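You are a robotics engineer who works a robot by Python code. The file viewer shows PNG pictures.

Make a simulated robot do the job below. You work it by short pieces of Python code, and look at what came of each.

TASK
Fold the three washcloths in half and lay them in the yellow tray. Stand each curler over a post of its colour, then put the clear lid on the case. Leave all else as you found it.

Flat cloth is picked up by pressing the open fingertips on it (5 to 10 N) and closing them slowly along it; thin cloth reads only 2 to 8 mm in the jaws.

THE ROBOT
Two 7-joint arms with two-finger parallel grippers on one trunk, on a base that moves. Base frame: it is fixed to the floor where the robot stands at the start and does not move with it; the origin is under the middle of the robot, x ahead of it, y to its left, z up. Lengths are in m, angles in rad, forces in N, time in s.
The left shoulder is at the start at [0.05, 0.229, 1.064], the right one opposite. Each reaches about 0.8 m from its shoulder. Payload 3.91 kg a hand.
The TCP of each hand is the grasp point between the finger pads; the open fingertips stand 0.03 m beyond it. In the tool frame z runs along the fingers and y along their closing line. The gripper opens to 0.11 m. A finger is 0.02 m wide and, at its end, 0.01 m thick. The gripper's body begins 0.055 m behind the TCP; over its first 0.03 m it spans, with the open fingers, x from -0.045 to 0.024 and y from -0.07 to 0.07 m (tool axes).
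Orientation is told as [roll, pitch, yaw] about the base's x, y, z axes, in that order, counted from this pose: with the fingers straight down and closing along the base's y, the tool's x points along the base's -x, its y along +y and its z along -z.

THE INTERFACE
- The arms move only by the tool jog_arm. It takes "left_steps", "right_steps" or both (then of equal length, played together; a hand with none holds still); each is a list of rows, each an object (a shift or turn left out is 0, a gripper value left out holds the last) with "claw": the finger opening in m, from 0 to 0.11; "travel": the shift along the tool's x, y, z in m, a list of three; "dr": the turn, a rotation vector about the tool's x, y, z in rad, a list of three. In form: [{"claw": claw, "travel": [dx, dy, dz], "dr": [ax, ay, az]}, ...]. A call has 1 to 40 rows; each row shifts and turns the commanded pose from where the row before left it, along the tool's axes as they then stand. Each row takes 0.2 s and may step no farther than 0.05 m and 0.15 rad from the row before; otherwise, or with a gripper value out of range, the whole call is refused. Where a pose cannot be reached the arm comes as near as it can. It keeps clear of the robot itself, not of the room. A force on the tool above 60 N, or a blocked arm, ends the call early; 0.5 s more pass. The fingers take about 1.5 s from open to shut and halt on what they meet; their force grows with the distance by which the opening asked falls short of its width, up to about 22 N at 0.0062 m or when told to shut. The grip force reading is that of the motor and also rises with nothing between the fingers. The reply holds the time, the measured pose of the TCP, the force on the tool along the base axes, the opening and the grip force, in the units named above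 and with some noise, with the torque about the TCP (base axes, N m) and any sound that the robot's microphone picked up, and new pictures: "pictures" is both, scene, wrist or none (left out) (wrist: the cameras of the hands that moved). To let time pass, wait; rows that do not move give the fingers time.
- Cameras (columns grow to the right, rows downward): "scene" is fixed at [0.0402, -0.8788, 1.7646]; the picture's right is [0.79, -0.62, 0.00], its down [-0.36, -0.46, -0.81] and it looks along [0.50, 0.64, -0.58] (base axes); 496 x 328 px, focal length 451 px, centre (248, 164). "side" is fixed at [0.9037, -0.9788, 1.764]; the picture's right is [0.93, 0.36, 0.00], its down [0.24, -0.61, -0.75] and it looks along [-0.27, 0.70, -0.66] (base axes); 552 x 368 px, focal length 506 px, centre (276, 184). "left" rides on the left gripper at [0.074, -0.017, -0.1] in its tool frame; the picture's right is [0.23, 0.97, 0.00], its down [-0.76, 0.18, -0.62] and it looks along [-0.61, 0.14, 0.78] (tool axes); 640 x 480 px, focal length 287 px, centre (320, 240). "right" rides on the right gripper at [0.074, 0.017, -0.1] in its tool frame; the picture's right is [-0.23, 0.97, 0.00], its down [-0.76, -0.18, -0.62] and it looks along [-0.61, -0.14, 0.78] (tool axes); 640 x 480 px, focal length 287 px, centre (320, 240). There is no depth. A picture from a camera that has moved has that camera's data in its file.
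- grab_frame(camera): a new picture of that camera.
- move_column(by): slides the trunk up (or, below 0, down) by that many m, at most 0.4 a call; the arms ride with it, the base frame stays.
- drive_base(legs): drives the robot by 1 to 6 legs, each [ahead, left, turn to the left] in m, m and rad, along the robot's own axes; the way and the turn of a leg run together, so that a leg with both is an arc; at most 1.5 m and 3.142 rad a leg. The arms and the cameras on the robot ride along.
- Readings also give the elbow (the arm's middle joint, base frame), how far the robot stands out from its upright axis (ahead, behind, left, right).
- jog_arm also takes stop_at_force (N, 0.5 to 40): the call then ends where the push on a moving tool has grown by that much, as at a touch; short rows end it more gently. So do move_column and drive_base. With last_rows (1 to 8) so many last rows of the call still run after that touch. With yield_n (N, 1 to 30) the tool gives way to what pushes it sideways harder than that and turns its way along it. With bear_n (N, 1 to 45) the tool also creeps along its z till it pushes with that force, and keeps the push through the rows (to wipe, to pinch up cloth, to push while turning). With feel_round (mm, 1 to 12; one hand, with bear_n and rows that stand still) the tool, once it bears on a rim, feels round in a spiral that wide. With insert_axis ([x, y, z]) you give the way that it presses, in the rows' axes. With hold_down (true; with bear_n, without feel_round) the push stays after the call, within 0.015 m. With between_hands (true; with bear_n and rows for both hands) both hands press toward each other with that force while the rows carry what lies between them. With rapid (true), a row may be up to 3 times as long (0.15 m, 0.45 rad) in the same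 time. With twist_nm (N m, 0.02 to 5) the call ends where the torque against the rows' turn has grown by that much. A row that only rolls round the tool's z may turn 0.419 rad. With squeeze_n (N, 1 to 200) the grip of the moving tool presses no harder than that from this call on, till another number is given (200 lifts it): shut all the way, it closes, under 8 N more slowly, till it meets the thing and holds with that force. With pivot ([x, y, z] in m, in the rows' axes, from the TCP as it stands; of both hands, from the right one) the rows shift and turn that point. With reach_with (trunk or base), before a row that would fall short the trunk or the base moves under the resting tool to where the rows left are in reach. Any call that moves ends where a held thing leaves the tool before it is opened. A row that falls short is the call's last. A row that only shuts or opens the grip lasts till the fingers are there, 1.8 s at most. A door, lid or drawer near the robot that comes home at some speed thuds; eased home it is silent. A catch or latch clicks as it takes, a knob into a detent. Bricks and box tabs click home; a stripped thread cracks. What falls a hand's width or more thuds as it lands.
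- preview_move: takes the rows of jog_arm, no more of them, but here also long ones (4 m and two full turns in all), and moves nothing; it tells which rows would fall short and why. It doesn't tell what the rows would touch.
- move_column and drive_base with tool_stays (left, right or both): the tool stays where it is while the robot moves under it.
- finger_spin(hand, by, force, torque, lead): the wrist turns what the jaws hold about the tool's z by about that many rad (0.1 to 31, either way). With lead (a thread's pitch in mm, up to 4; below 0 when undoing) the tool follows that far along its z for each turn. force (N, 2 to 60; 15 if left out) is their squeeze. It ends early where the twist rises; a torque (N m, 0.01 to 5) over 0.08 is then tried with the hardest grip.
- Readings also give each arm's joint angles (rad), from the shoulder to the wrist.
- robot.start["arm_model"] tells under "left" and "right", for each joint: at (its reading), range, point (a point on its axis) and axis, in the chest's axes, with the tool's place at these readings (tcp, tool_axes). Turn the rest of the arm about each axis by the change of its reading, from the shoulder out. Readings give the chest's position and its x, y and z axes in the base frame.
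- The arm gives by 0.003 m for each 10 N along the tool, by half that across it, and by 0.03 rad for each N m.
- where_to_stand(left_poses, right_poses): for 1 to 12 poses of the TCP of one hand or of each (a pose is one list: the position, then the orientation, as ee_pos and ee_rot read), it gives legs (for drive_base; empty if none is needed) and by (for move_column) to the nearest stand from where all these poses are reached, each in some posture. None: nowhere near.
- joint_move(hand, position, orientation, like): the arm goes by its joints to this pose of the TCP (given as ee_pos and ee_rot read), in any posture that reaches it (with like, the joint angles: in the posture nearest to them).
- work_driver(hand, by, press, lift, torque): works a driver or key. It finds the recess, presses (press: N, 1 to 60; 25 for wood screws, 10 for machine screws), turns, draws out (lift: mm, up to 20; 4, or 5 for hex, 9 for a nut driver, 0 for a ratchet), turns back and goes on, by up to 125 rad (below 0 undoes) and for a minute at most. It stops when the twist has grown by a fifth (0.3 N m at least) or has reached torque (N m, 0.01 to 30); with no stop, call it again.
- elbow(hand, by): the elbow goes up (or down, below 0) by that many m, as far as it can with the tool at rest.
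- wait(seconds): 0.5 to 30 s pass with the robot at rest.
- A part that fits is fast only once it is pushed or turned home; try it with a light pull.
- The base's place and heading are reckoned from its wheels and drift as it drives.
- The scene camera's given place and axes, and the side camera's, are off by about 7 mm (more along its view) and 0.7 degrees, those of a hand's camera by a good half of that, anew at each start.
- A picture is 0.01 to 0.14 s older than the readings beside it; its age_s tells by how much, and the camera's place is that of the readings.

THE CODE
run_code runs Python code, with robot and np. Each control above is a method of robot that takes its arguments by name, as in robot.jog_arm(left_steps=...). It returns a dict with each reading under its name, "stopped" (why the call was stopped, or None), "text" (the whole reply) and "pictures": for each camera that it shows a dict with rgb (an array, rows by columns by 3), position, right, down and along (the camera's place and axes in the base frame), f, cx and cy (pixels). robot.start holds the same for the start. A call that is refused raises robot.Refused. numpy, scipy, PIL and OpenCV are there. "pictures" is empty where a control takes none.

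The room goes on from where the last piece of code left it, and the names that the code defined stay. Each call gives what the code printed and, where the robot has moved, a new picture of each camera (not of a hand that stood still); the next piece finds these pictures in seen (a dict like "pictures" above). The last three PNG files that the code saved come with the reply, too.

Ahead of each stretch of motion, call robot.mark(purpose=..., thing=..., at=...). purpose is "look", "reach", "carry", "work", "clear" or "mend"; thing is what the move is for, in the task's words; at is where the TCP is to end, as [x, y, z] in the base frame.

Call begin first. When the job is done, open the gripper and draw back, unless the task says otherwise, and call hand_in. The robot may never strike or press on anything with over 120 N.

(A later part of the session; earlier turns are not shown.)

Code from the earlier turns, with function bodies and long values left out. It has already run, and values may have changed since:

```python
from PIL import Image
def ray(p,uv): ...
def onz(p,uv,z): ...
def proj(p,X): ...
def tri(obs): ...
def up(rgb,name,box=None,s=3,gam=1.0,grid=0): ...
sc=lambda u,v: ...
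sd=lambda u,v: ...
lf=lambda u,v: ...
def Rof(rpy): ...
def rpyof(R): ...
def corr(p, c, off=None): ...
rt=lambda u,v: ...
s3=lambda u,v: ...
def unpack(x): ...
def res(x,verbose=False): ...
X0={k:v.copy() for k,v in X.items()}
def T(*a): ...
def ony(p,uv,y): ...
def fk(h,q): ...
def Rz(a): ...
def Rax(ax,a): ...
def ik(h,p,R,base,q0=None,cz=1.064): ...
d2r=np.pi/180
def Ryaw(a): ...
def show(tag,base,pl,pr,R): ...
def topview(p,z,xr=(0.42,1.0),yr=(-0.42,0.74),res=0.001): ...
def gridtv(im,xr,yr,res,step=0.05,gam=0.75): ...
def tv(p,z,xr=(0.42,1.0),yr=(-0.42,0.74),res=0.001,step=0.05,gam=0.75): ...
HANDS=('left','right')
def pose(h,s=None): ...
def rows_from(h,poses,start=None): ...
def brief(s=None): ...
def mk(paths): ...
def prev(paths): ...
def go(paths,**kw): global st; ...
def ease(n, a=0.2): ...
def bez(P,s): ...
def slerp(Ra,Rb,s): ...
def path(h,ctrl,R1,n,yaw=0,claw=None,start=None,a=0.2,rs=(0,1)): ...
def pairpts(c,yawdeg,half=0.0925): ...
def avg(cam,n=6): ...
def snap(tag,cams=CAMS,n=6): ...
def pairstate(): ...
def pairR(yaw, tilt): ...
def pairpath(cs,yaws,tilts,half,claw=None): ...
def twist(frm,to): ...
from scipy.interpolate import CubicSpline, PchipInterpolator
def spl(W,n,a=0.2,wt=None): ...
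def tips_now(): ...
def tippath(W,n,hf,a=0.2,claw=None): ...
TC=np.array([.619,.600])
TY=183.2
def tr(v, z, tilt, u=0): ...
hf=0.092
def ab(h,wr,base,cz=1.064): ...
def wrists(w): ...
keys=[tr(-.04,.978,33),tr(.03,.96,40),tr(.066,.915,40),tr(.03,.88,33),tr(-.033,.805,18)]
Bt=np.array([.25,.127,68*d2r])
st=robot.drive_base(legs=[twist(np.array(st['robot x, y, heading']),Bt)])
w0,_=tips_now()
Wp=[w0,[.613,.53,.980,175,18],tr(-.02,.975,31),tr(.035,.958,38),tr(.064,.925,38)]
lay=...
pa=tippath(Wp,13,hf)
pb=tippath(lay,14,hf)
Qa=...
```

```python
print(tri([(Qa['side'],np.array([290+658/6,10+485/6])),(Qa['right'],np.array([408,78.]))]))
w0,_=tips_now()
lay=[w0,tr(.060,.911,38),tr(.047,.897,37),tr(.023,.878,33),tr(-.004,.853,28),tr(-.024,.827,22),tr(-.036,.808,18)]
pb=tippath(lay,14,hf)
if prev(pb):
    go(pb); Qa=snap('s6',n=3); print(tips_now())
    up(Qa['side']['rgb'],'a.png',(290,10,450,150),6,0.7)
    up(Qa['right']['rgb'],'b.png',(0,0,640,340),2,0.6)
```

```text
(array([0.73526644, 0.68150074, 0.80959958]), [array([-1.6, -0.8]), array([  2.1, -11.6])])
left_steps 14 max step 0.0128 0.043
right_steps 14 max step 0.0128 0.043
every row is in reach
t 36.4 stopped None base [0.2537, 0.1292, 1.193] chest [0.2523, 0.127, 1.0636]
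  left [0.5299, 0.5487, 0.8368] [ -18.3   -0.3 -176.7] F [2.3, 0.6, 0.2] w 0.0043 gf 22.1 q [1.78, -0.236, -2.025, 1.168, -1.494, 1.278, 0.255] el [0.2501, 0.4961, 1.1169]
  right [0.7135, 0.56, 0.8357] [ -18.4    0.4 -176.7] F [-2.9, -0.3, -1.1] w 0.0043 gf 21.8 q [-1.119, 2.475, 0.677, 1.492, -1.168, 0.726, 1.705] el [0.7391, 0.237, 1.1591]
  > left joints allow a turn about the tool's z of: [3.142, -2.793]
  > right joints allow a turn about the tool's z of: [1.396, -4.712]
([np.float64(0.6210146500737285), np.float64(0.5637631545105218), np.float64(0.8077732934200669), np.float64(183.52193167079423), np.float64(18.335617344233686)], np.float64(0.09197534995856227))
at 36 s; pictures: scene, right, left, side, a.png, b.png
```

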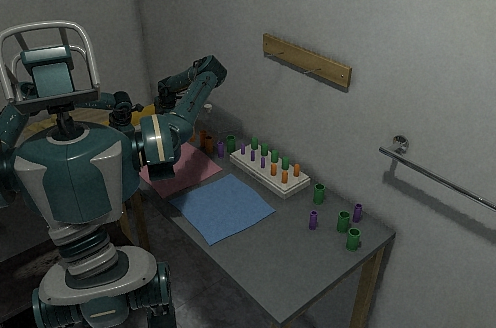

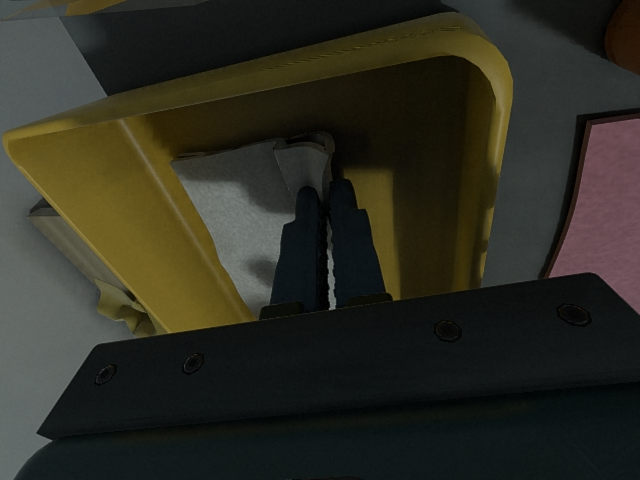

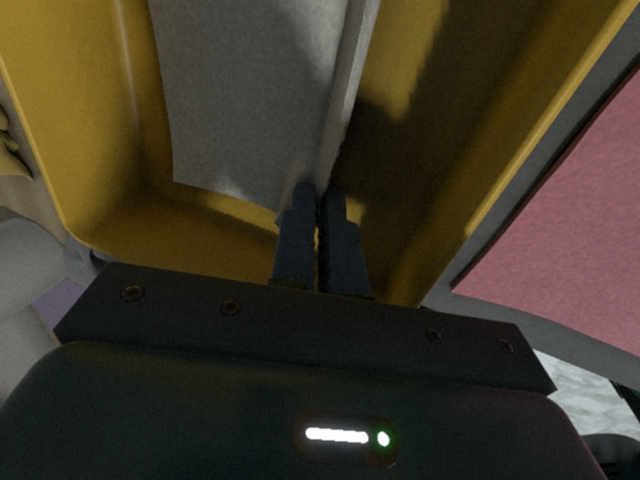

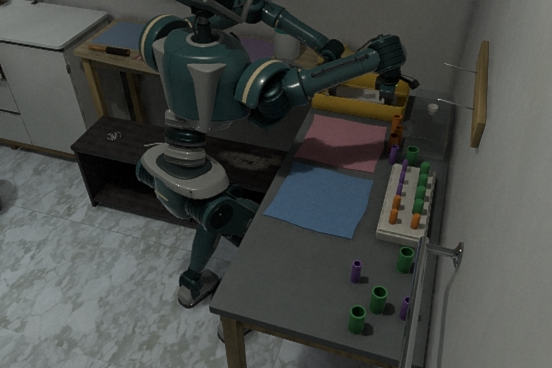

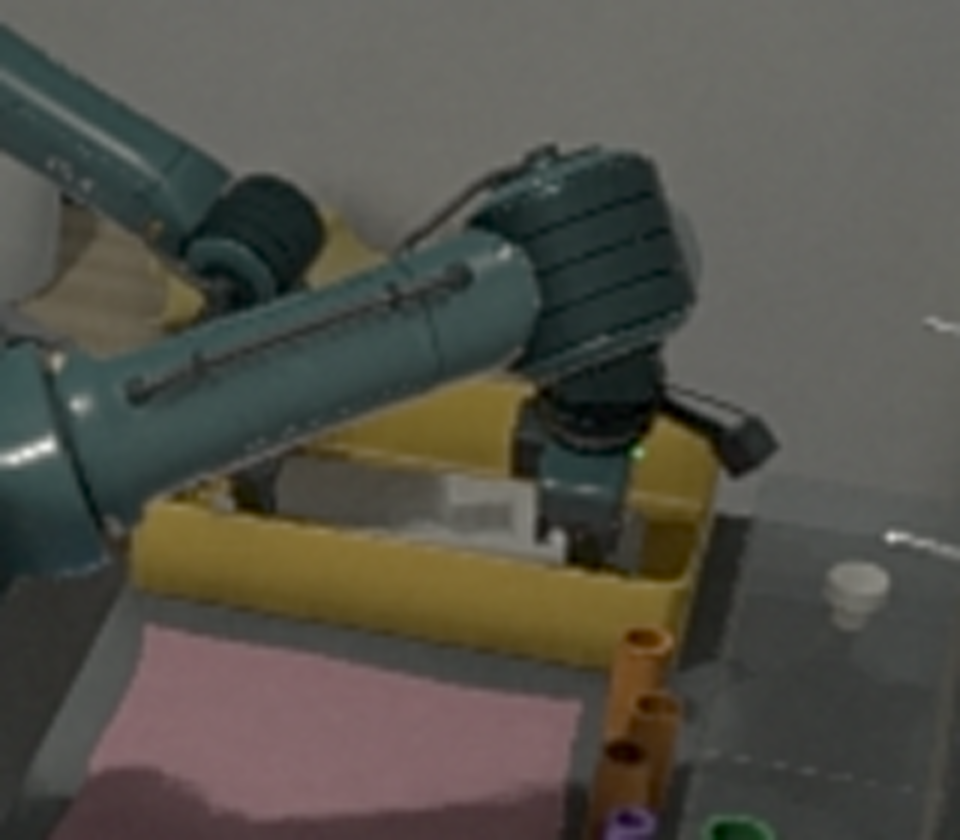

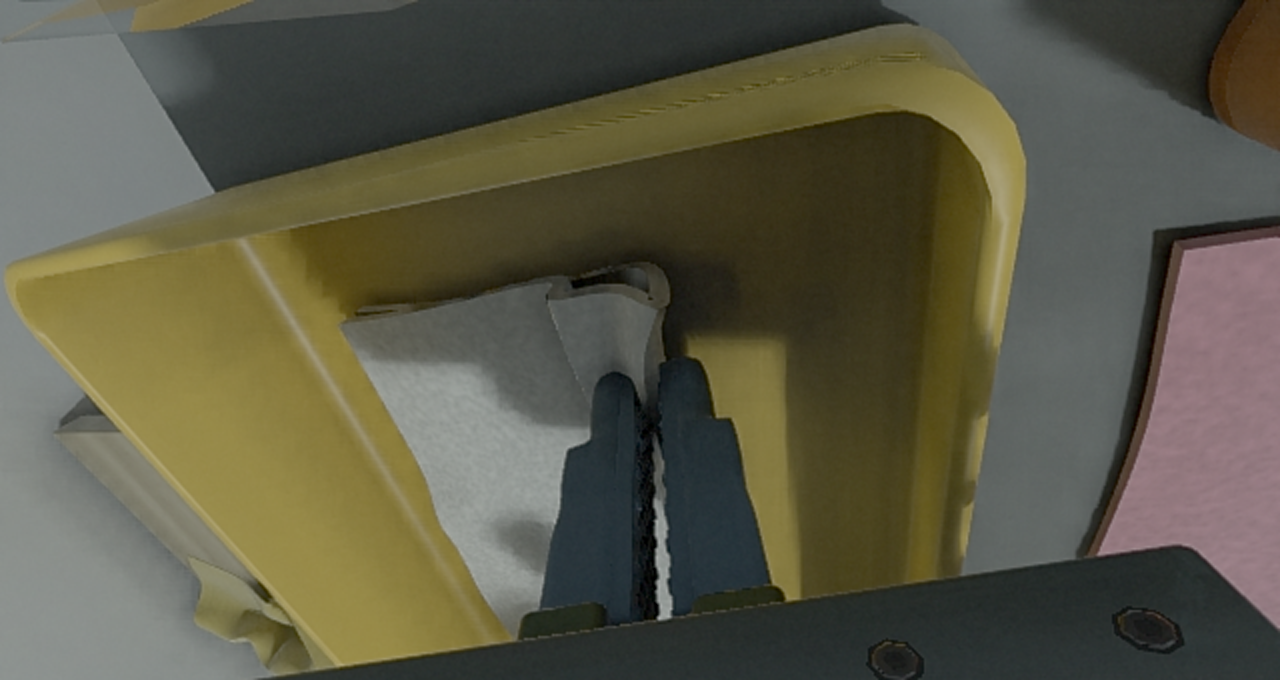

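```python
w0,_=tips_now()
p1=tippath([w0,tr(-.046,.807,18)],2,hf)
go(p1)
robot.mark(purpose='clear',thing='white washcloth',at=[.53,.53,.93])
st=robot.jog_arm(left_steps=[{'claw':.022}],right_steps=[{'claw':.022}]); brief()
w0,_=tips_now()
cp=np.mean([X0['pink'+k] for k in('NL','FL','FR','NR')],0)+[.004,-.004,0]; print(cp)
Bp=np.array([Bt[0],Bt[1],52*d2r]); b0=np.array(st['robot x, y, heading'])
def at_base(p,bfrom,bto): # where a point given for stand bto lies while the robot is at bfrom
    q=Rz(bfrom[2]-bto[2])[:2,:2]@(np.array(p[:2])-bto[:2])+bfrom[:2]; return q
q=at_base(cp+[0,.01,0],b0,np.array([b0[0],b0[1],Bp[2]])); print(q)
Wp=[w0,tr(-.047,.85,15),tr(-.06,.89,10),[q[0],q[1],.905,183+np.degrees(b0[2]-Bp[2]),0]]
n=12
pa=tippath(Wp,n,hf,claw=[.022]*5+[.055]*7)
if prev(pa):
    go(pa); Qa=snap('s7',n=3)
    up(Qa['side']['rgb'],'a.png',(290,10,450,150),6,0.7)
    xr,yr=(0.40,0.9),(0.15,0.8)
    Image.fromarray(np.hstack([tv(Qa['left'],.795,xr,yr),tv(Qa['right'],.795,xr,yr)])).save('b.png')
```

```text
t 37.2 stopped None base [0.2537, 0.1292, 1.193] chest [0.2523, 0.127, 1.0636]
  left [0.5296, 0.5402, 0.8362] [ -18.2    0.2 -176.8] F [2.1, 0.7, -0.1] w 0.0043 gf 22.2 q [1.785, -0.234, -2.021, 1.201, -1.497, 1.271, 0.286] el [0.2498, 0.4968, 1.1179]
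  right [0.7139, 0.5497, 0.8358] [ -17.9   -0.4 -177.2] F [-1.9, 0.1, -0.5] w 0.0043 gf 21.3 q [-1.101, 2.449, 0.665, 1.524, -1.166, 0.73, 1.712] el [0.7431, 0.229, 1.161]
  > left joints allow a turn about the tool's z of: [3.142, -2.793]
  > right joints allow a turn about the tool's z of: [1.396, -4.712]
t 37.9 stopped None base [0.2537, 0.1292, 1.193] chest [0.2523, 0.1268, 1.0644]
  left [0.5297, 0.5404, 0.8365] [ -17.8   -0.2 -176.8] F [0.3, 0.3, 0.3] w 0.0224 gf 0.0 q [1.78, -0.236, -2.019, 1.19, -1.491, 1.276, 0.276] el [0.2502, 0.4961, 1.118]
  right [0.7145, 0.5496, 0.8358] [ -17.8   -0.2 -177.2] F [-0.5, 0.1, -0.6] w 0.0224 gf 0.1 q [-1.114, 2.442, 0.686, 1.524, -1.19, 0.744, 1.721] el [0.7441, 0.2278, 1.1589]
  > left joints allow a turn about the tool's z of: [3.142, -2.793]
  > right joints allow a turn about the tool's z of: [1.396, -4.712]
[0.62788496 0.33011519 0.7885231 ]
[0.55335865 0.43694063]
left_steps 12 max step 0.0303 0.071
right_steps 12 max step 0.0241 0.071
every row is in reach
t 40.8 stopped None base [0.2537, 0.1292, 1.193] chest [0.2522, 0.1268, 1.0635]
  left [0.4656, 0.4064, 0.9344] [ 1.000e-01  3.000e-01 -1.608e+02] F [0.0, 0.4, -0.5] w 0.0554 gf 0.0 q [1.991, -0.028, -1.766, 1.681, -1.166, 1.33, 0.763] el [0.1901, 0.511, 1.1871]
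  right [0.6399, 0.4676, 0.9347] [   0.     0.  -160.6] F [-0.3, 0.0, -0.5] w 0.0554 gf 0.0 q [-0.822, 2.454, 0.738, 1.78, -1.054, 1.208, 1.606] el [0.7278, 0.1971, 1.2219]
  > left joints allow a turn about the tool's z of: [3.84, -2.793]
  > right joints allow a turn about the tool's z of: [1.396, -4.712]
at 41 s; pictures: scene, right, left, side, a.png, b.png
```

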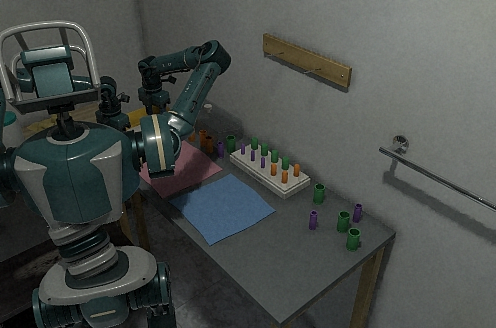

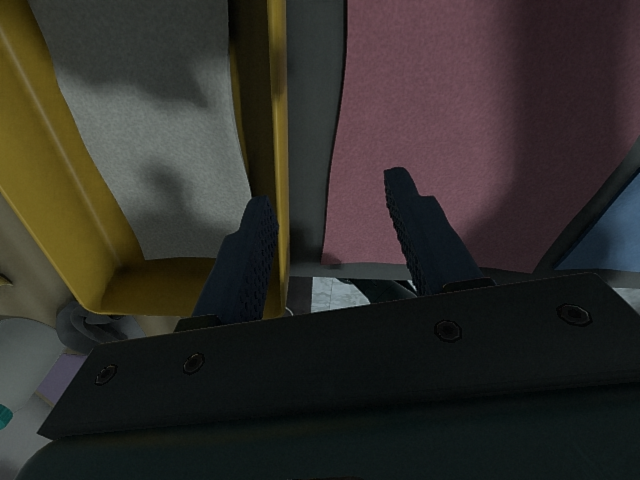

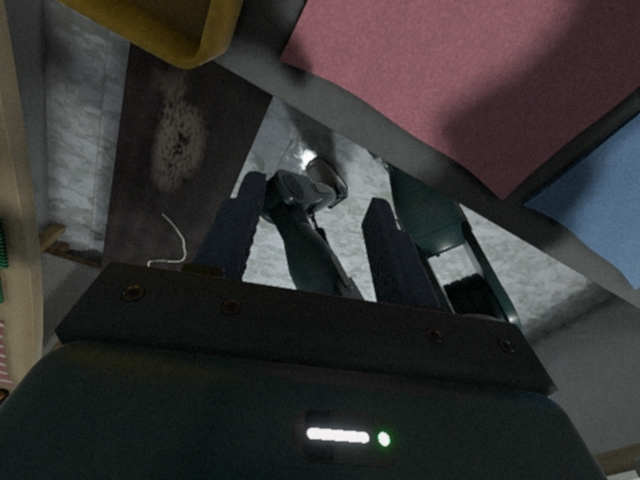

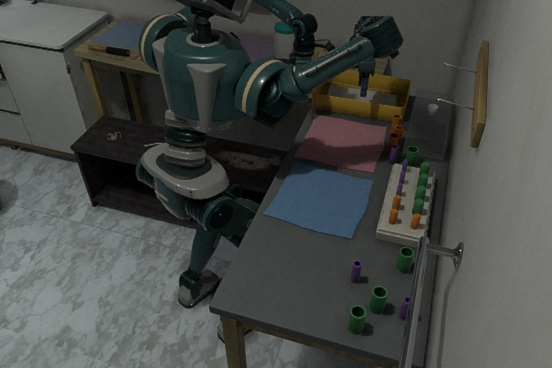

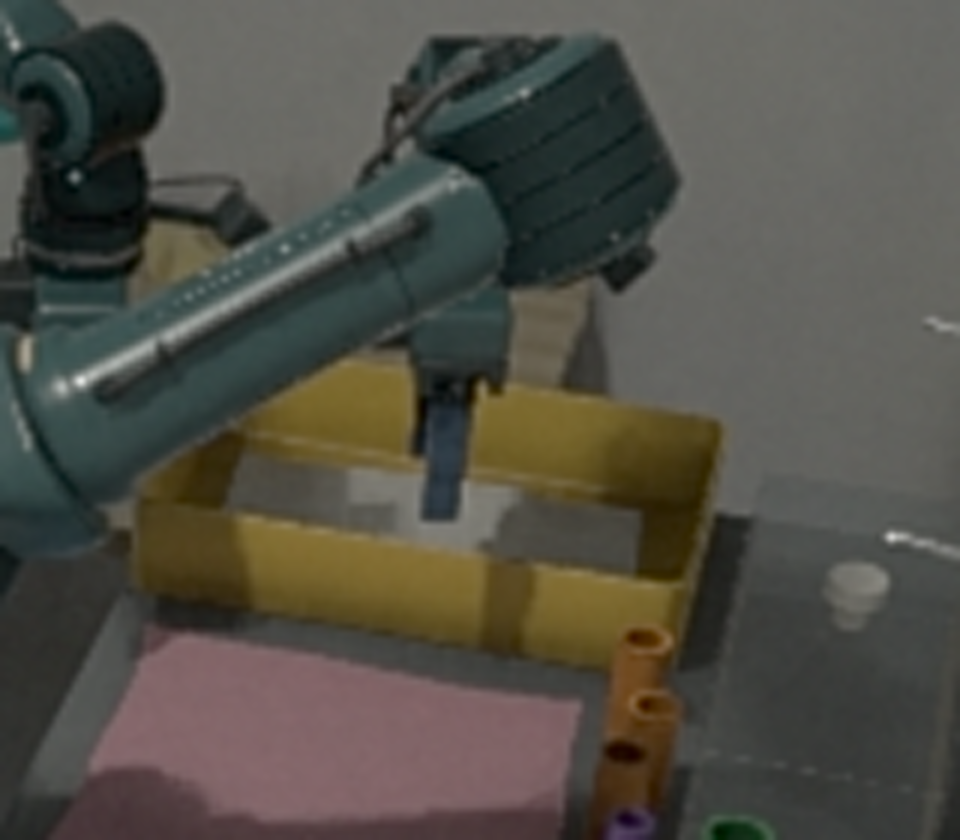

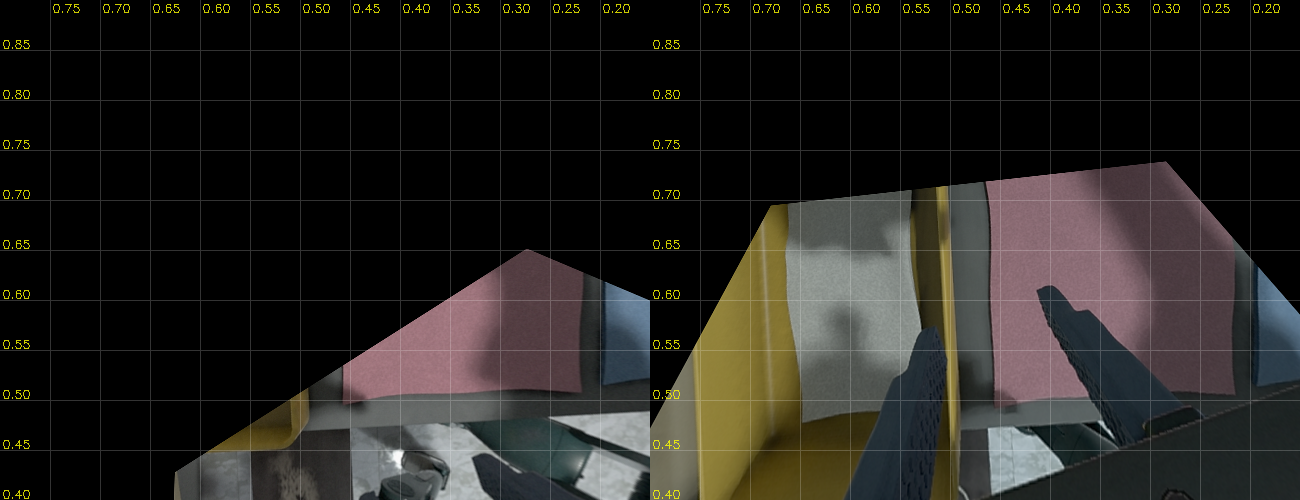

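```python
robot.mark(purpose='reach',thing='pink washcloth',at=[.536,.327,.818])
b0=np.array(st['robot x, y, heading'])
st=robot.drive_base(legs=[[0,0,float(Bp[2]-b0[2])]]); brief()
Qa=snap('s8',n=3)
xr,yr=(0.42,0.9),(0.1,0.6)
Image.fromarray(np.hstack([tv(Qa['left'],.7886,xr,yr,.0007),tv(Qa['right'],.7886,xr,yr,.0007)])).save('b.png')
```

```text
t 42.2 stopped None base [0.2518, 0.1279, 0.914] chest [0.2522, 0.1269, 1.0634]
  left [0.534, 0.3374, 0.9342] [ 1.000e-01  2.000e-01 -1.768e+02] F [-0.2, 0.2, 0.0] w 0.0554 gf 0.1 q [1.991, -0.028, -1.766, 1.679, -1.164, 1.332, 0.761] el [0.2979, 0.5138, 1.1859]
  right [0.7183, 0.3489, 0.9348] [-1.000e-01  0.000e+00 -1.765e+02] F [-0.1, 0.2, -0.7] w 0.0554 gf 0.1 q [-0.82, 2.452, 0.738, 1.78, -1.052, 1.208, 1.606] el [0.7289, 0.0639, 1.2222]
at 42 s; pictures: scene, right, left, side, b.png
```

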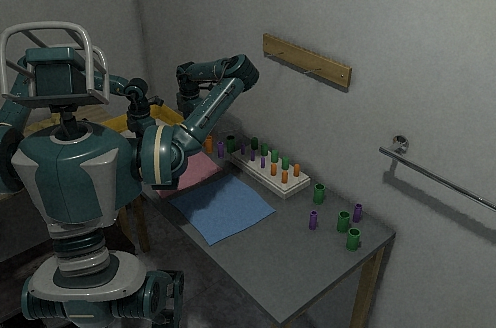

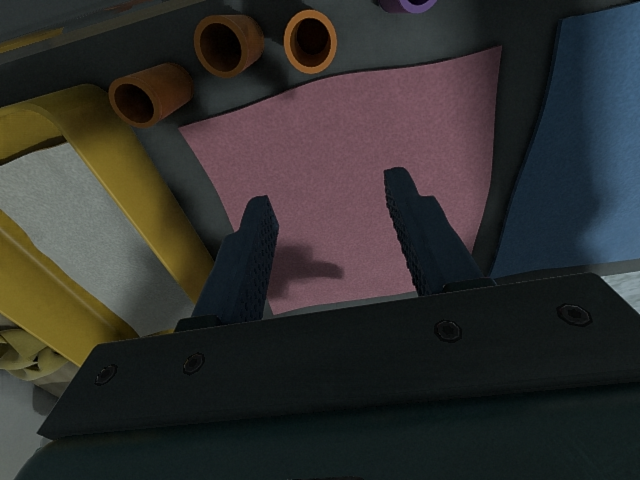

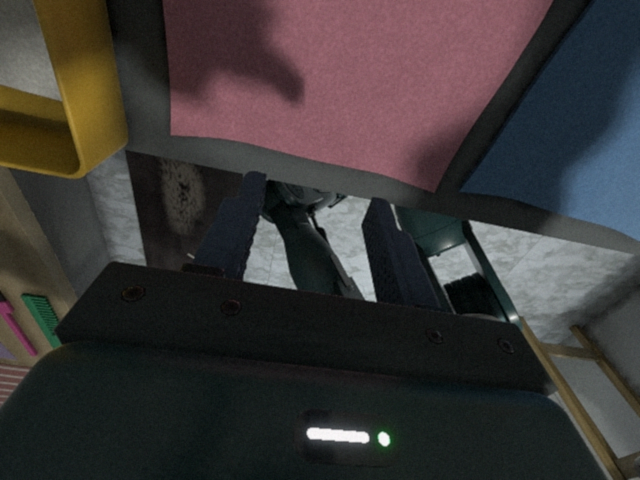

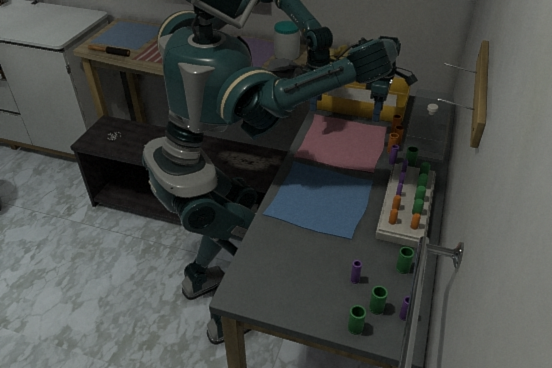

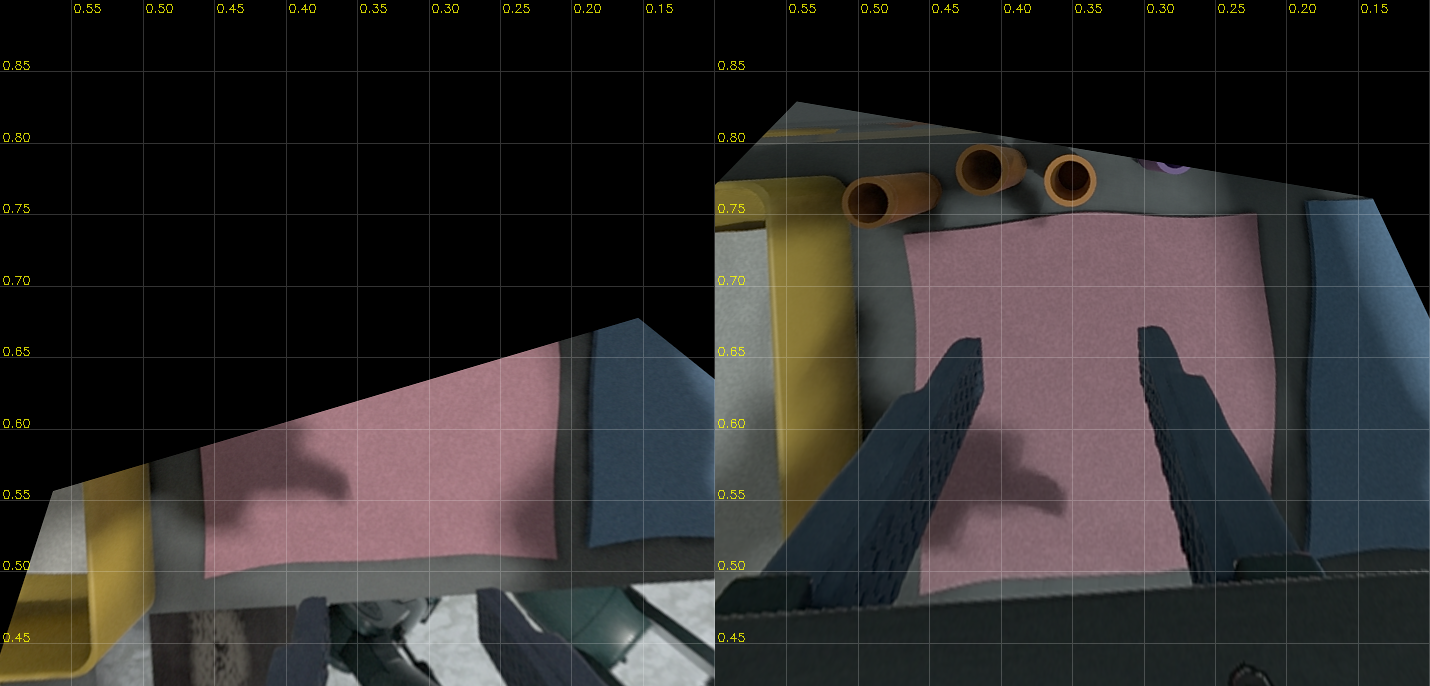

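```python
def pinch(tg,yaw,thing,n):
    pa={h:path(h,[tg[h]+[0,0,.02],tg[h]],Ryaw(yaw),n) for h in HANDS}
    if not prev(pa): return False
    global st
    go(pa)
    z={'travel':[0,0,0]}
    st=robot.jog_arm(left_steps=[z]*6,right_steps=[z]*6,bear_n=7); brief()
    if min(st[h+'_contact_force'][2] for h in HANDS)<4: return False
    robot.mark(purpose='work',thing=thing,at=[float(v) for v in st['left_ee_pos']])
    for k in range(3):
        w=max(st[h+'_gripper_width'] for h in HANDS)
        cl=[{'claw':float(v)} for v in np.arange(w-.005,0,-.005)]+[{'claw':0.0}]*2
        st=robot.jog_arm(left_steps=cl,right_steps=cl,bear_n=7 if k==0 else 5); brief()
        if st['stopped'] is None: break
    return True
pinch({'left':np.array([.535,.3335,.825]),'right':np.array([.718,.341,.825])},182.5,'pink washcloth',8)
```

```text
left_steps 8 max step 0.0233 0.002
right_steps 8 max step 0.0235 0.003
every row is in reach
t 44.1 stopped None base [0.2518, 0.1279, 0.914] chest [0.2522, 0.1269, 1.0642]
  left [0.5347, 0.3332, 0.8246] [ 0.000e+00  1.000e-01 -1.772e+02] F [-0.4, -0.1, 0.3] w 0.0554 gf 0.2 q [1.819, -0.099, -1.948, 1.682, -1.353, 1.152, 0.826] el [0.3239, 0.5129, 1.1321]
  right [0.7182, 0.3412, 0.8246] [   0.    -0.3 -177.6] F [-0.3, 0.5, -0.5] w 0.0554 gf 0.0 q [-1.021, 2.48, 0.641, 1.812, -1.211, 0.955, 1.7] el [0.7441, 0.0919, 1.182]
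  > left joints allow a turn about the tool's z of: [3.84, -2.443]
  > right joints allow a turn about the tool's z of: [1.222, -4.712]
t 45.5 stopped None base [0.2518, 0.1278, 0.914] chest [0.2513, 0.1263, 1.0645]
  left [0.5353, 0.3325, 0.8165] [  -0.2    0.3 -177.2] F [-0.2, 0.1, 7.8] w 0.0551 gf 0.0 q [1.803, -0.11, -1.963, 1.674, -1.368, 1.14, 0.829] el [0.3261, 0.5118, 1.1269]
  right [0.7184, 0.3407, 0.8169] [-2.000e-01 -1.000e-01 -1.776e+02] F [0.4, -1.4, 8.0] w 0.0554 gf 0.4 q [-1.038, 2.485, 0.632, 1.806, -1.223, 0.934, 1.703] el [0.7441, 0.0961, 1.1789]
  > left joints allow a turn about the tool's z of: [3.84, -2.269]
  > right joints allow a turn about the tool's z of: [1.222, -4.712]
t 47.9 stopped stopped in row 5 (left hand): the held thing left the tool; the commanded pose is now the measured one base [0.2518, 0.1278, 0.914] chest [0.252, 0.1268, 1.064]
  left [0.5351, 0.3333, 0.8174] [-1.000e-01  2.000e-01 -1.773e+02] F [0.4, 0.4, 1.8] w 0.0277 gf 1.0 q [1.806, -0.106, -1.96, 1.677, -1.367, 1.143, 0.827] el [0.3259, 0.5119, 1.128]
  right [0.7176, 0.3421, 0.8179] [-4.000e-01 -1.000e-01 -1.776e+02] F [-0.4, 0.5, 1.1] w 0.0284 gf 1.4 q [-1.033, 2.489, 0.632, 1.81, -1.222, 0.93, 1.709] el [0.7439, 0.0961, 1.18]
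  > left joints allow a turn about the tool's z of: [3.84, -2.269]
  > right joints allow a turn about the tool's z of: [1.222, -4.712]
  > stopped in row 5 (left hand): the held thing left the tool; the commanded pose is now the measured one
t 50.5 stopped None base [0.2518, 0.1278, 0.914] chest [0.2517, 0.1265, 1.0642]
  left [0.5351, 0.3333, 0.8165] [   0.     0.4 -177.3] F [-0.1, 0.6, 5.2] w 0.0046 gf 22.1 q [1.803, -0.106, -1.962, 1.677, -1.37, 1.138, 0.829] el [0.3251, 0.5121, 1.1269]
  right [0.7175, 0.3418, 0.8174] [  -0.3   -0.2 -177.6] F [-1.4, -2.0, 4.9] w 0.0043 gf 22.0 q [-1.037, 2.489, 0.63, 1.808, -1.22, 0.93, 1.705] el [0.7439, 0.0962, 1.179]
  > left joints allow a turn about the tool's z of: [3.84, -2.269]
  > right joints allow a turn about the tool's z of: [1.222, -4.712]
at 51 s; pictures: scene, right, left, side
```

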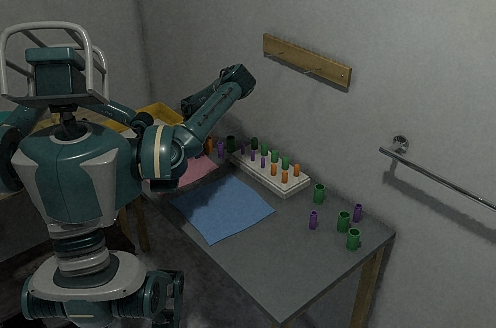

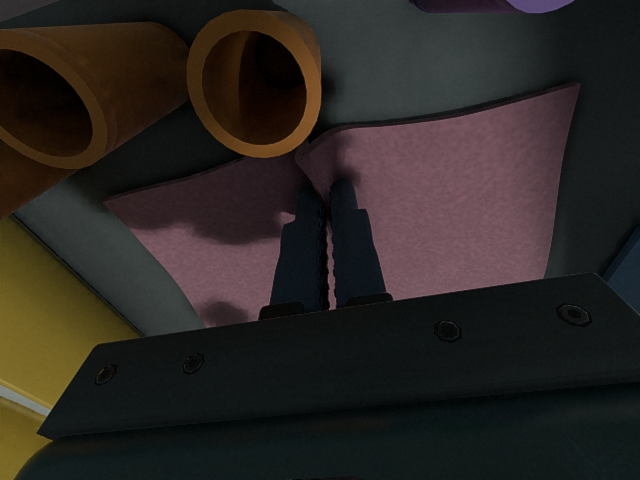

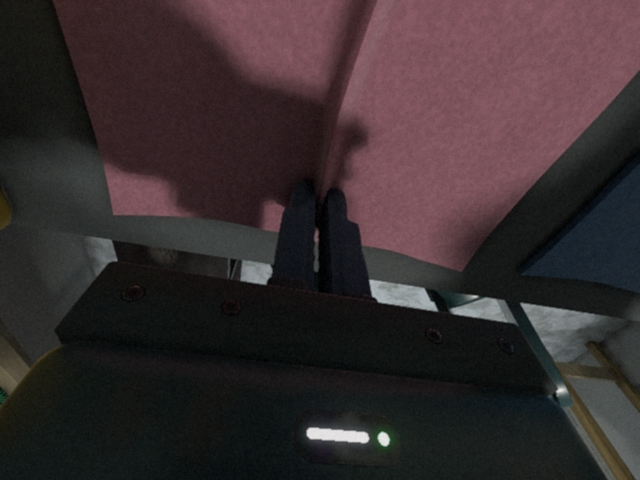

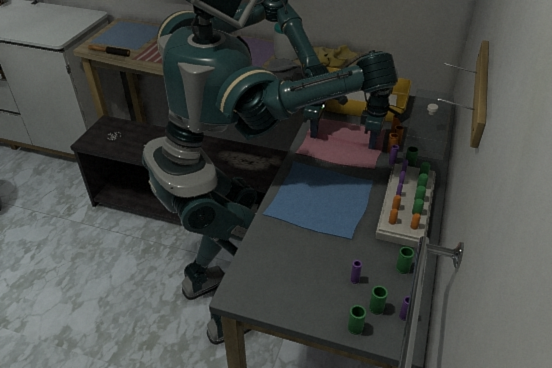

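```python
w0,hf=tips_now();print(w0,hf)
Wp=[w0,[w0[0]-.008,w0[1],.84,w0[3],0],[w0[0]-.008,w0[1]+.003,.91,w0[3],0],[w0[0]+.012,w0[1]+.025,.978,174,6]]
pa=tippath(Wp,14,hf,a=.3)
if prev(pa):
    go(pa)
    if min(st[h+'_gripper_width'] for h in HANDS)>.003 and st['stopped'] is None:
        robot.mark(purpose='carry',thing='pink washcloth',at=[.53,.54,.845])
        b0=np.array(st['robot x, y, heading'])
        st=robot.drive_base(legs=[[0,0,float(1.193-b0[2])]]); brief()
        Qa=snap('s9',n=3); print(tips_now())
        xr,yr=(0.40,0.9),(0.15,0.8)
        Image.fromarray(np.hstack([tv(Qa['left'],.848,xr,yr),tv(Qa['right'],.848,xr,yr)])).save('b.png')
```

```text
[np.float64(0.6265097703861849), np.float64(0.3375597808376213), np.float64(0.7869507349969989), np.float64(182.6681033137826), np.float64(1.021356918088332e-05)] 0.09130008214673194
left_steps 14 max step 0.0189 0.05
right_steps 14 max step 0.0187 0.05
every row is in reach
t 53.8 stopped None base [0.2518, 0.1279, 0.914] chest [0.2523, 0.1269, 1.0641]
  left [0.5486, 0.3691, 1.0065] [ -6.3  -0.4 174.1] F [0.0, 0.0, -0.4] w 0.0046 gf 21.7 q [2.08, -0.03, -1.679, 1.536, -1.148, 1.538, 0.503] el [0.2899, 0.5031, 1.2131]
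  right [0.7293, 0.3511, 1.0054] [-5.600e+00  1.000e-01  1.742e+02] F [-0.6, -0.1, -0.8] w 0.0043 gf 21.8 q [-0.677, 2.419, 0.754, 1.738, -0.977, 1.272, 1.698] el [0.717, 0.036, 1.2431]
  > left joints allow a turn about the tool's z of: [3.491, -2.967]
  > right joints allow a turn about the tool's z of: [1.396, -4.712]
t 55.2 stopped None base [0.2485, 0.129, 1.198] chest [0.2524, 0.1268, 1.0641]
  left [0.4692, 0.4421, 1.0065] [  -6.3   -0.4 -169.8] F [0.0, 0.0, -0.5] w 0.0043 gf 21.9 q [2.08, -0.031, -1.679, 1.534, -1.148, 1.538, 0.501] el [0.1841, 0.4989, 1.213]
  right [0.6477, 0.4753, 1.0051] [  -6.3    0.  -169.8] F [-0.8, -0.2, -0.7] w 0.0043 gf 21.6 q [-0.672, 2.412, 0.75, 1.747, -0.983, 1.262, 1.705] el [0.7252, 0.1679, 1.2429]
([np.float64(0.5576627488217613), np.float64(0.46190467645960276), np.float64(0.975982047616048), np.float64(190.53629769120445), np.float64(6.304937034267856)], np.float64(0.09078332721375662))
at 55 s; pictures: scene, right, left, side, b.png
```

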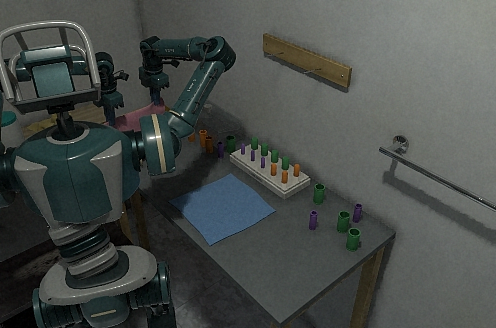

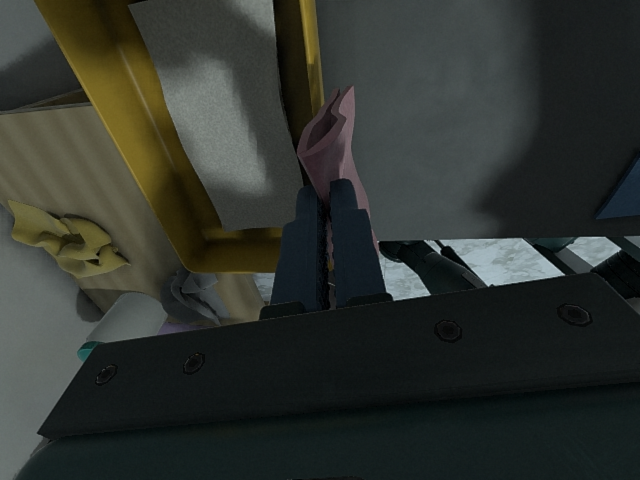

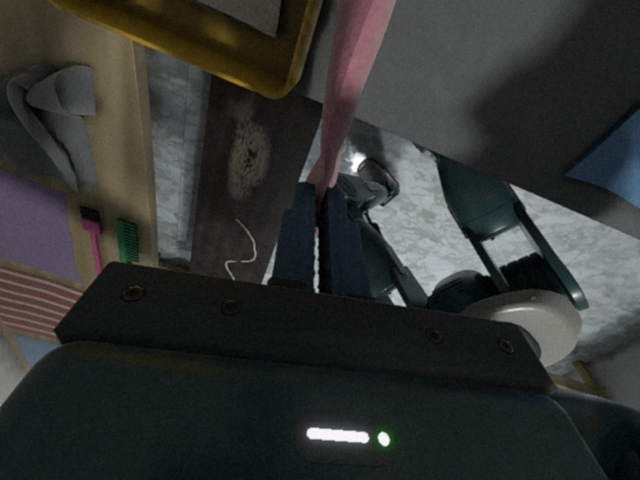

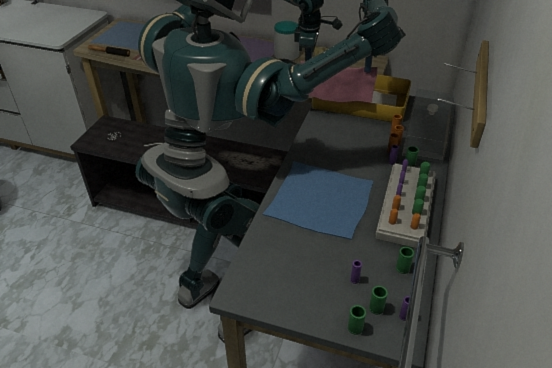

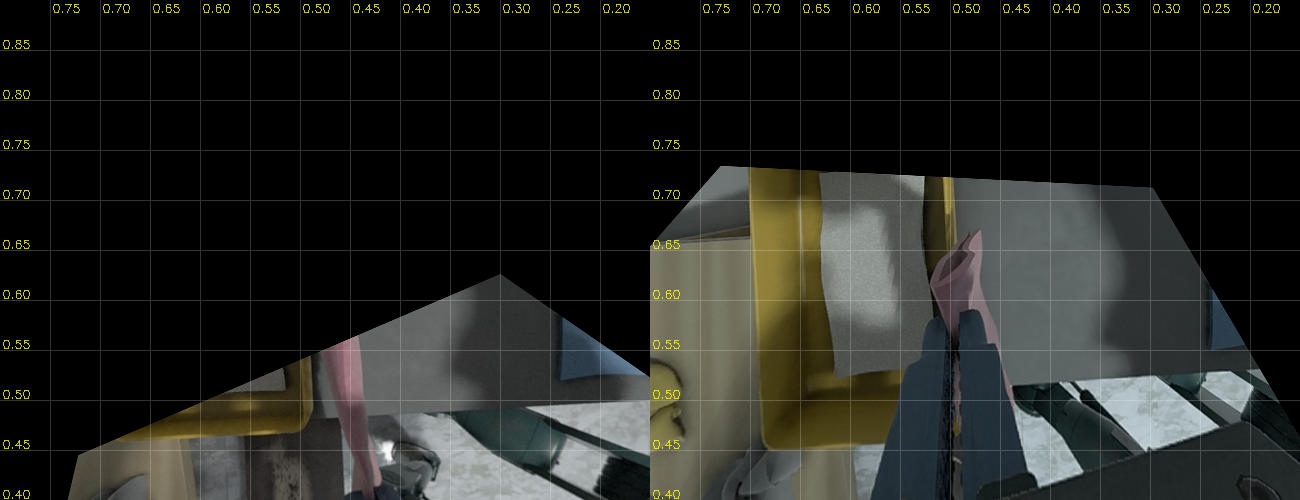

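```python
def laypath(dz,u=0.003):
    return [tr(.063,.925+dz,38,u),tr(.060,.911+dz,38,u),tr(.047,.897+dz,37,u),tr(.023,.878+dz,33,u),tr(-.004,.853+dz,28,u),tr(-.026,.827+dz,22,u),tr(-.045,.807+dz,18,u)]
w0,_=tips_now(); hf=.0915
L=laypath(.006)
Wp=[w0,[.598,.525,.981,186,20],tr(-.015,.977,31,0),tr(.037,.960,38,.003),L[0]]
pa=tippath(Wp,13,hf); pb=tippath(L,15,hf)
pc={h:pa[h]+pb[h] for h in HANDS}
if prev(pc):
    go(pc); Qa=snap('s10',n=3); print(tips_now())
    up(Qa['side']['rgb'],'a.png',(290,10,450,150),6,0.7)
    up(Qa['right']['rgb'],'b.png',(0,0,640,340),2,0.6)
```

```text
left_steps 28 max step 0.0218 0.071
right_steps 28 max step 0.0208 0.071
every row is in reach
t 63.7 stopped None base [0.2484, 0.129, 1.198] chest [0.2523, 0.1269, 1.0648]
  left [0.5333, 0.5417, 0.8421] [ -18.1   -0.2 -176.7] F [0.2, 0.5, 0.2] w 0.0043 gf 22.5 q [1.756, -0.244, -1.974, 1.159, -1.532, 1.318, 0.26] el [0.2501, 0.496, 1.1121]
  right [0.7156, 0.5513, 0.8408] [-1.790e+01  1.000e-01 -1.766e+02] F [-1.0, 0.2, -0.2] w 0.0043 gf 21.9 q [-1.086, 2.443, 0.654, 1.525, -1.162, 0.733, 1.696] el [0.7421, 0.2299, 1.1648]
  > left joints allow a turn about the tool's z of: [3.142, -2.793]
  > right joints allow a turn about the tool's z of: [1.396, -4.712]
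([np.float64(0.6237994907817263), np.float64(0.555800990560312), np.float64(0.8129356455034674), np.float64(183.01443711059505), np.float64(18.10409245415451)], np.float64(0.09127861195263653))
at 64 s; pictures: scene, right, left, side, a.png, b.png
```

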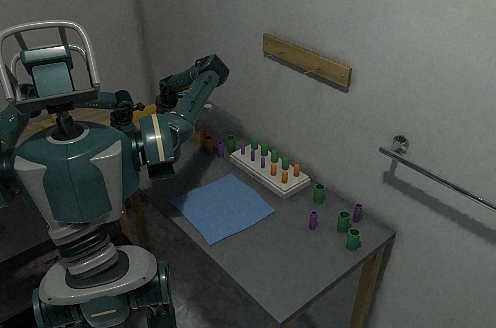

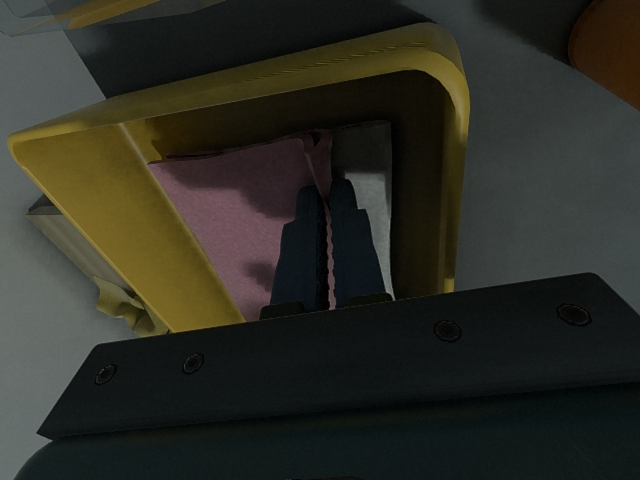

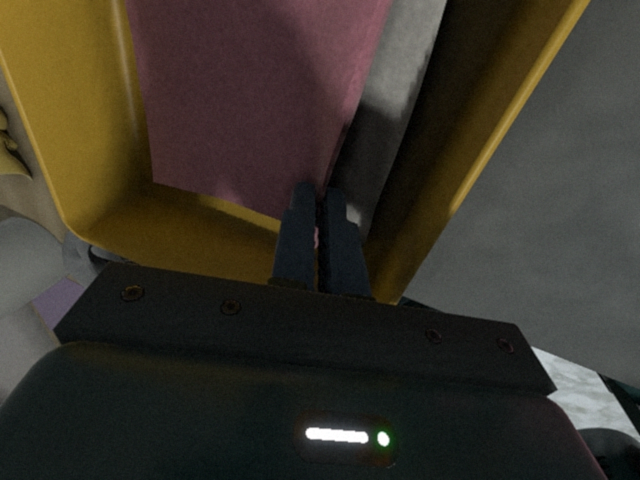

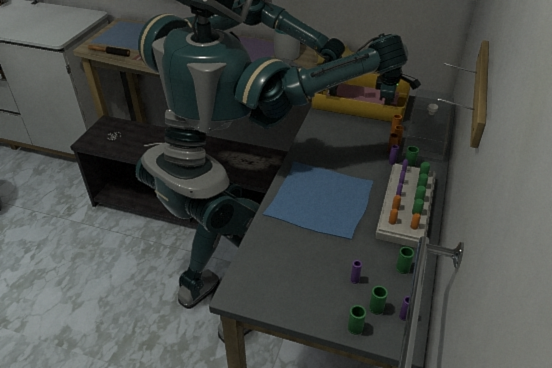

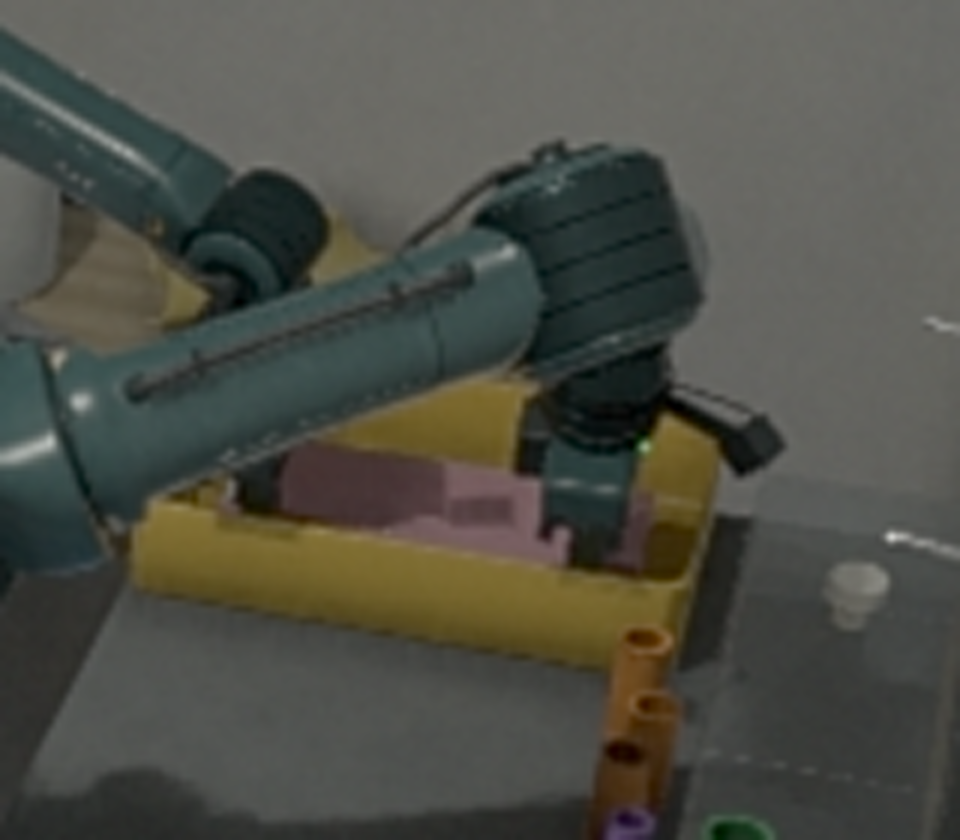

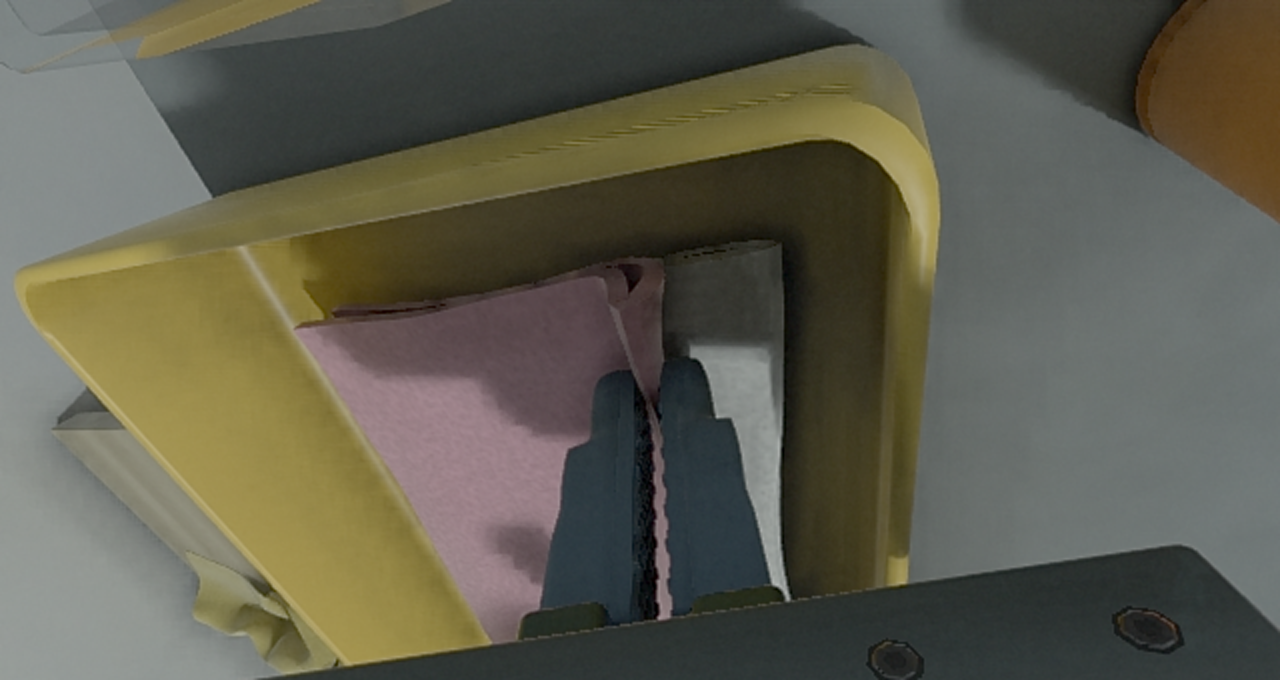

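```python
robot.mark(purpose='clear',thing='pink washcloth',at=[.49,.44,.935])
st=robot.jog_arm(left_steps=[{'claw':.022}],right_steps=[{'claw':.022}])
w0,_=tips_now()
cb=np.array([.642,.051,0]); b0=np.array(st['robot x, y, heading']); hb=18*d2r
q=at_base(cb,b0,np.array([b0[0],b0[1],hb])); print(q)
Wp=[w0,tr(-.047,.855,15,.003),tr(-.062,.895,10),[q[0],q[1],.905,90+np.degrees(b0[2]-hb),0]]
pa=tippath(Wp,15,hf,claw=[.022]*5+[.055]*10)
if prev(pa):
    go(pa); Qa=snap('s11',n=3)
    up(Qa['side']['rgb'],'a.png',(290,10,450,150),6,0.7)
    xr,yr=(0.40,0.9),(0.15,0.8)
    Image.fromarray(np.hstack([tv(Qa['left'],.80,xr,yr),tv(Qa['right'],.80,xr,yr)])).save('b.png')
    if st['stopped'] is None:
        robot.mark(purpose='reach',thing='blue washcloth',at=[.642,.143,.818])
        st=robot.drive_base(legs=[[0,0,float(hb-b0[2])]]); brief()
        Qa=snap('s12',n=3)
        xr,yr=(0.42,0.9),(-0.2,0.3)
        Image.fromarray(np.hstack([tv(Qa['left'],.7886,xr,yr,.0007),tv(Qa['right'],.7886,xr,yr,.0007)])).save('c.png')
```

```text
[0.55832377 0.38385725]
left_steps 15 max step 0.0225 0.133
right_steps 15 max step 0.0371 0.133
every row is in reach
t 67.7 stopped None base [0.2484, 0.129, 1.198] chest [0.2522, 0.1271, 1.0633]
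  left [0.4863, 0.4421, 0.936] [-1.000e-01  1.000e-01  1.403e+02] F [0.1, 0.5, -0.2] w 0.0554 gf 0.1 q [1.857, -0.045, -1.674, 1.513, -1.279, 1.475, -0.361] el [0.197, 0.521, 1.148]
  right [0.629, 0.3267, 0.9356] [-1.000e-01 -2.000e-01  1.407e+02] F [-0.2, 0.1, -0.8] w 0.0551 gf 0.1 q [-0.291, 2.231, 0.312, 2.306, -1.103, 1.129, 2.716] el [0.735, 0.0712, 1.2449]
  > left joints allow a turn about the tool's z of: [2.618, -3.84]
  > right joints allow a turn about the tool's z of: [0.524, -5.76]
t 70.2 stopped None base [0.2521, 0.1247, 0.307] chest [0.2522, 0.1268, 1.0633]
  left [0.6448, 0.1431, 0.9358] [-0.1  0.  89.4] F [0.1, 0.2, -0.2] w 0.0554 gf 0.1 q [1.857, -0.045, -1.674, 1.51, -1.278, 1.475, -0.361] el [0.5239, 0.4181, 1.1481]
  right [0.6444, -0.0402, 0.9358] [ 0.2 -0.3 89.7] F [-0.6, -0.1, -0.8] w 0.0551 gf 0.0 q [-0.291, 2.229, 0.312, 2.304, -1.098, 1.131, 2.712] el [0.5129, -0.284, 1.2441]
at 70 s; pictures: scene, right, left, side, a.png, b.png, c.png
```

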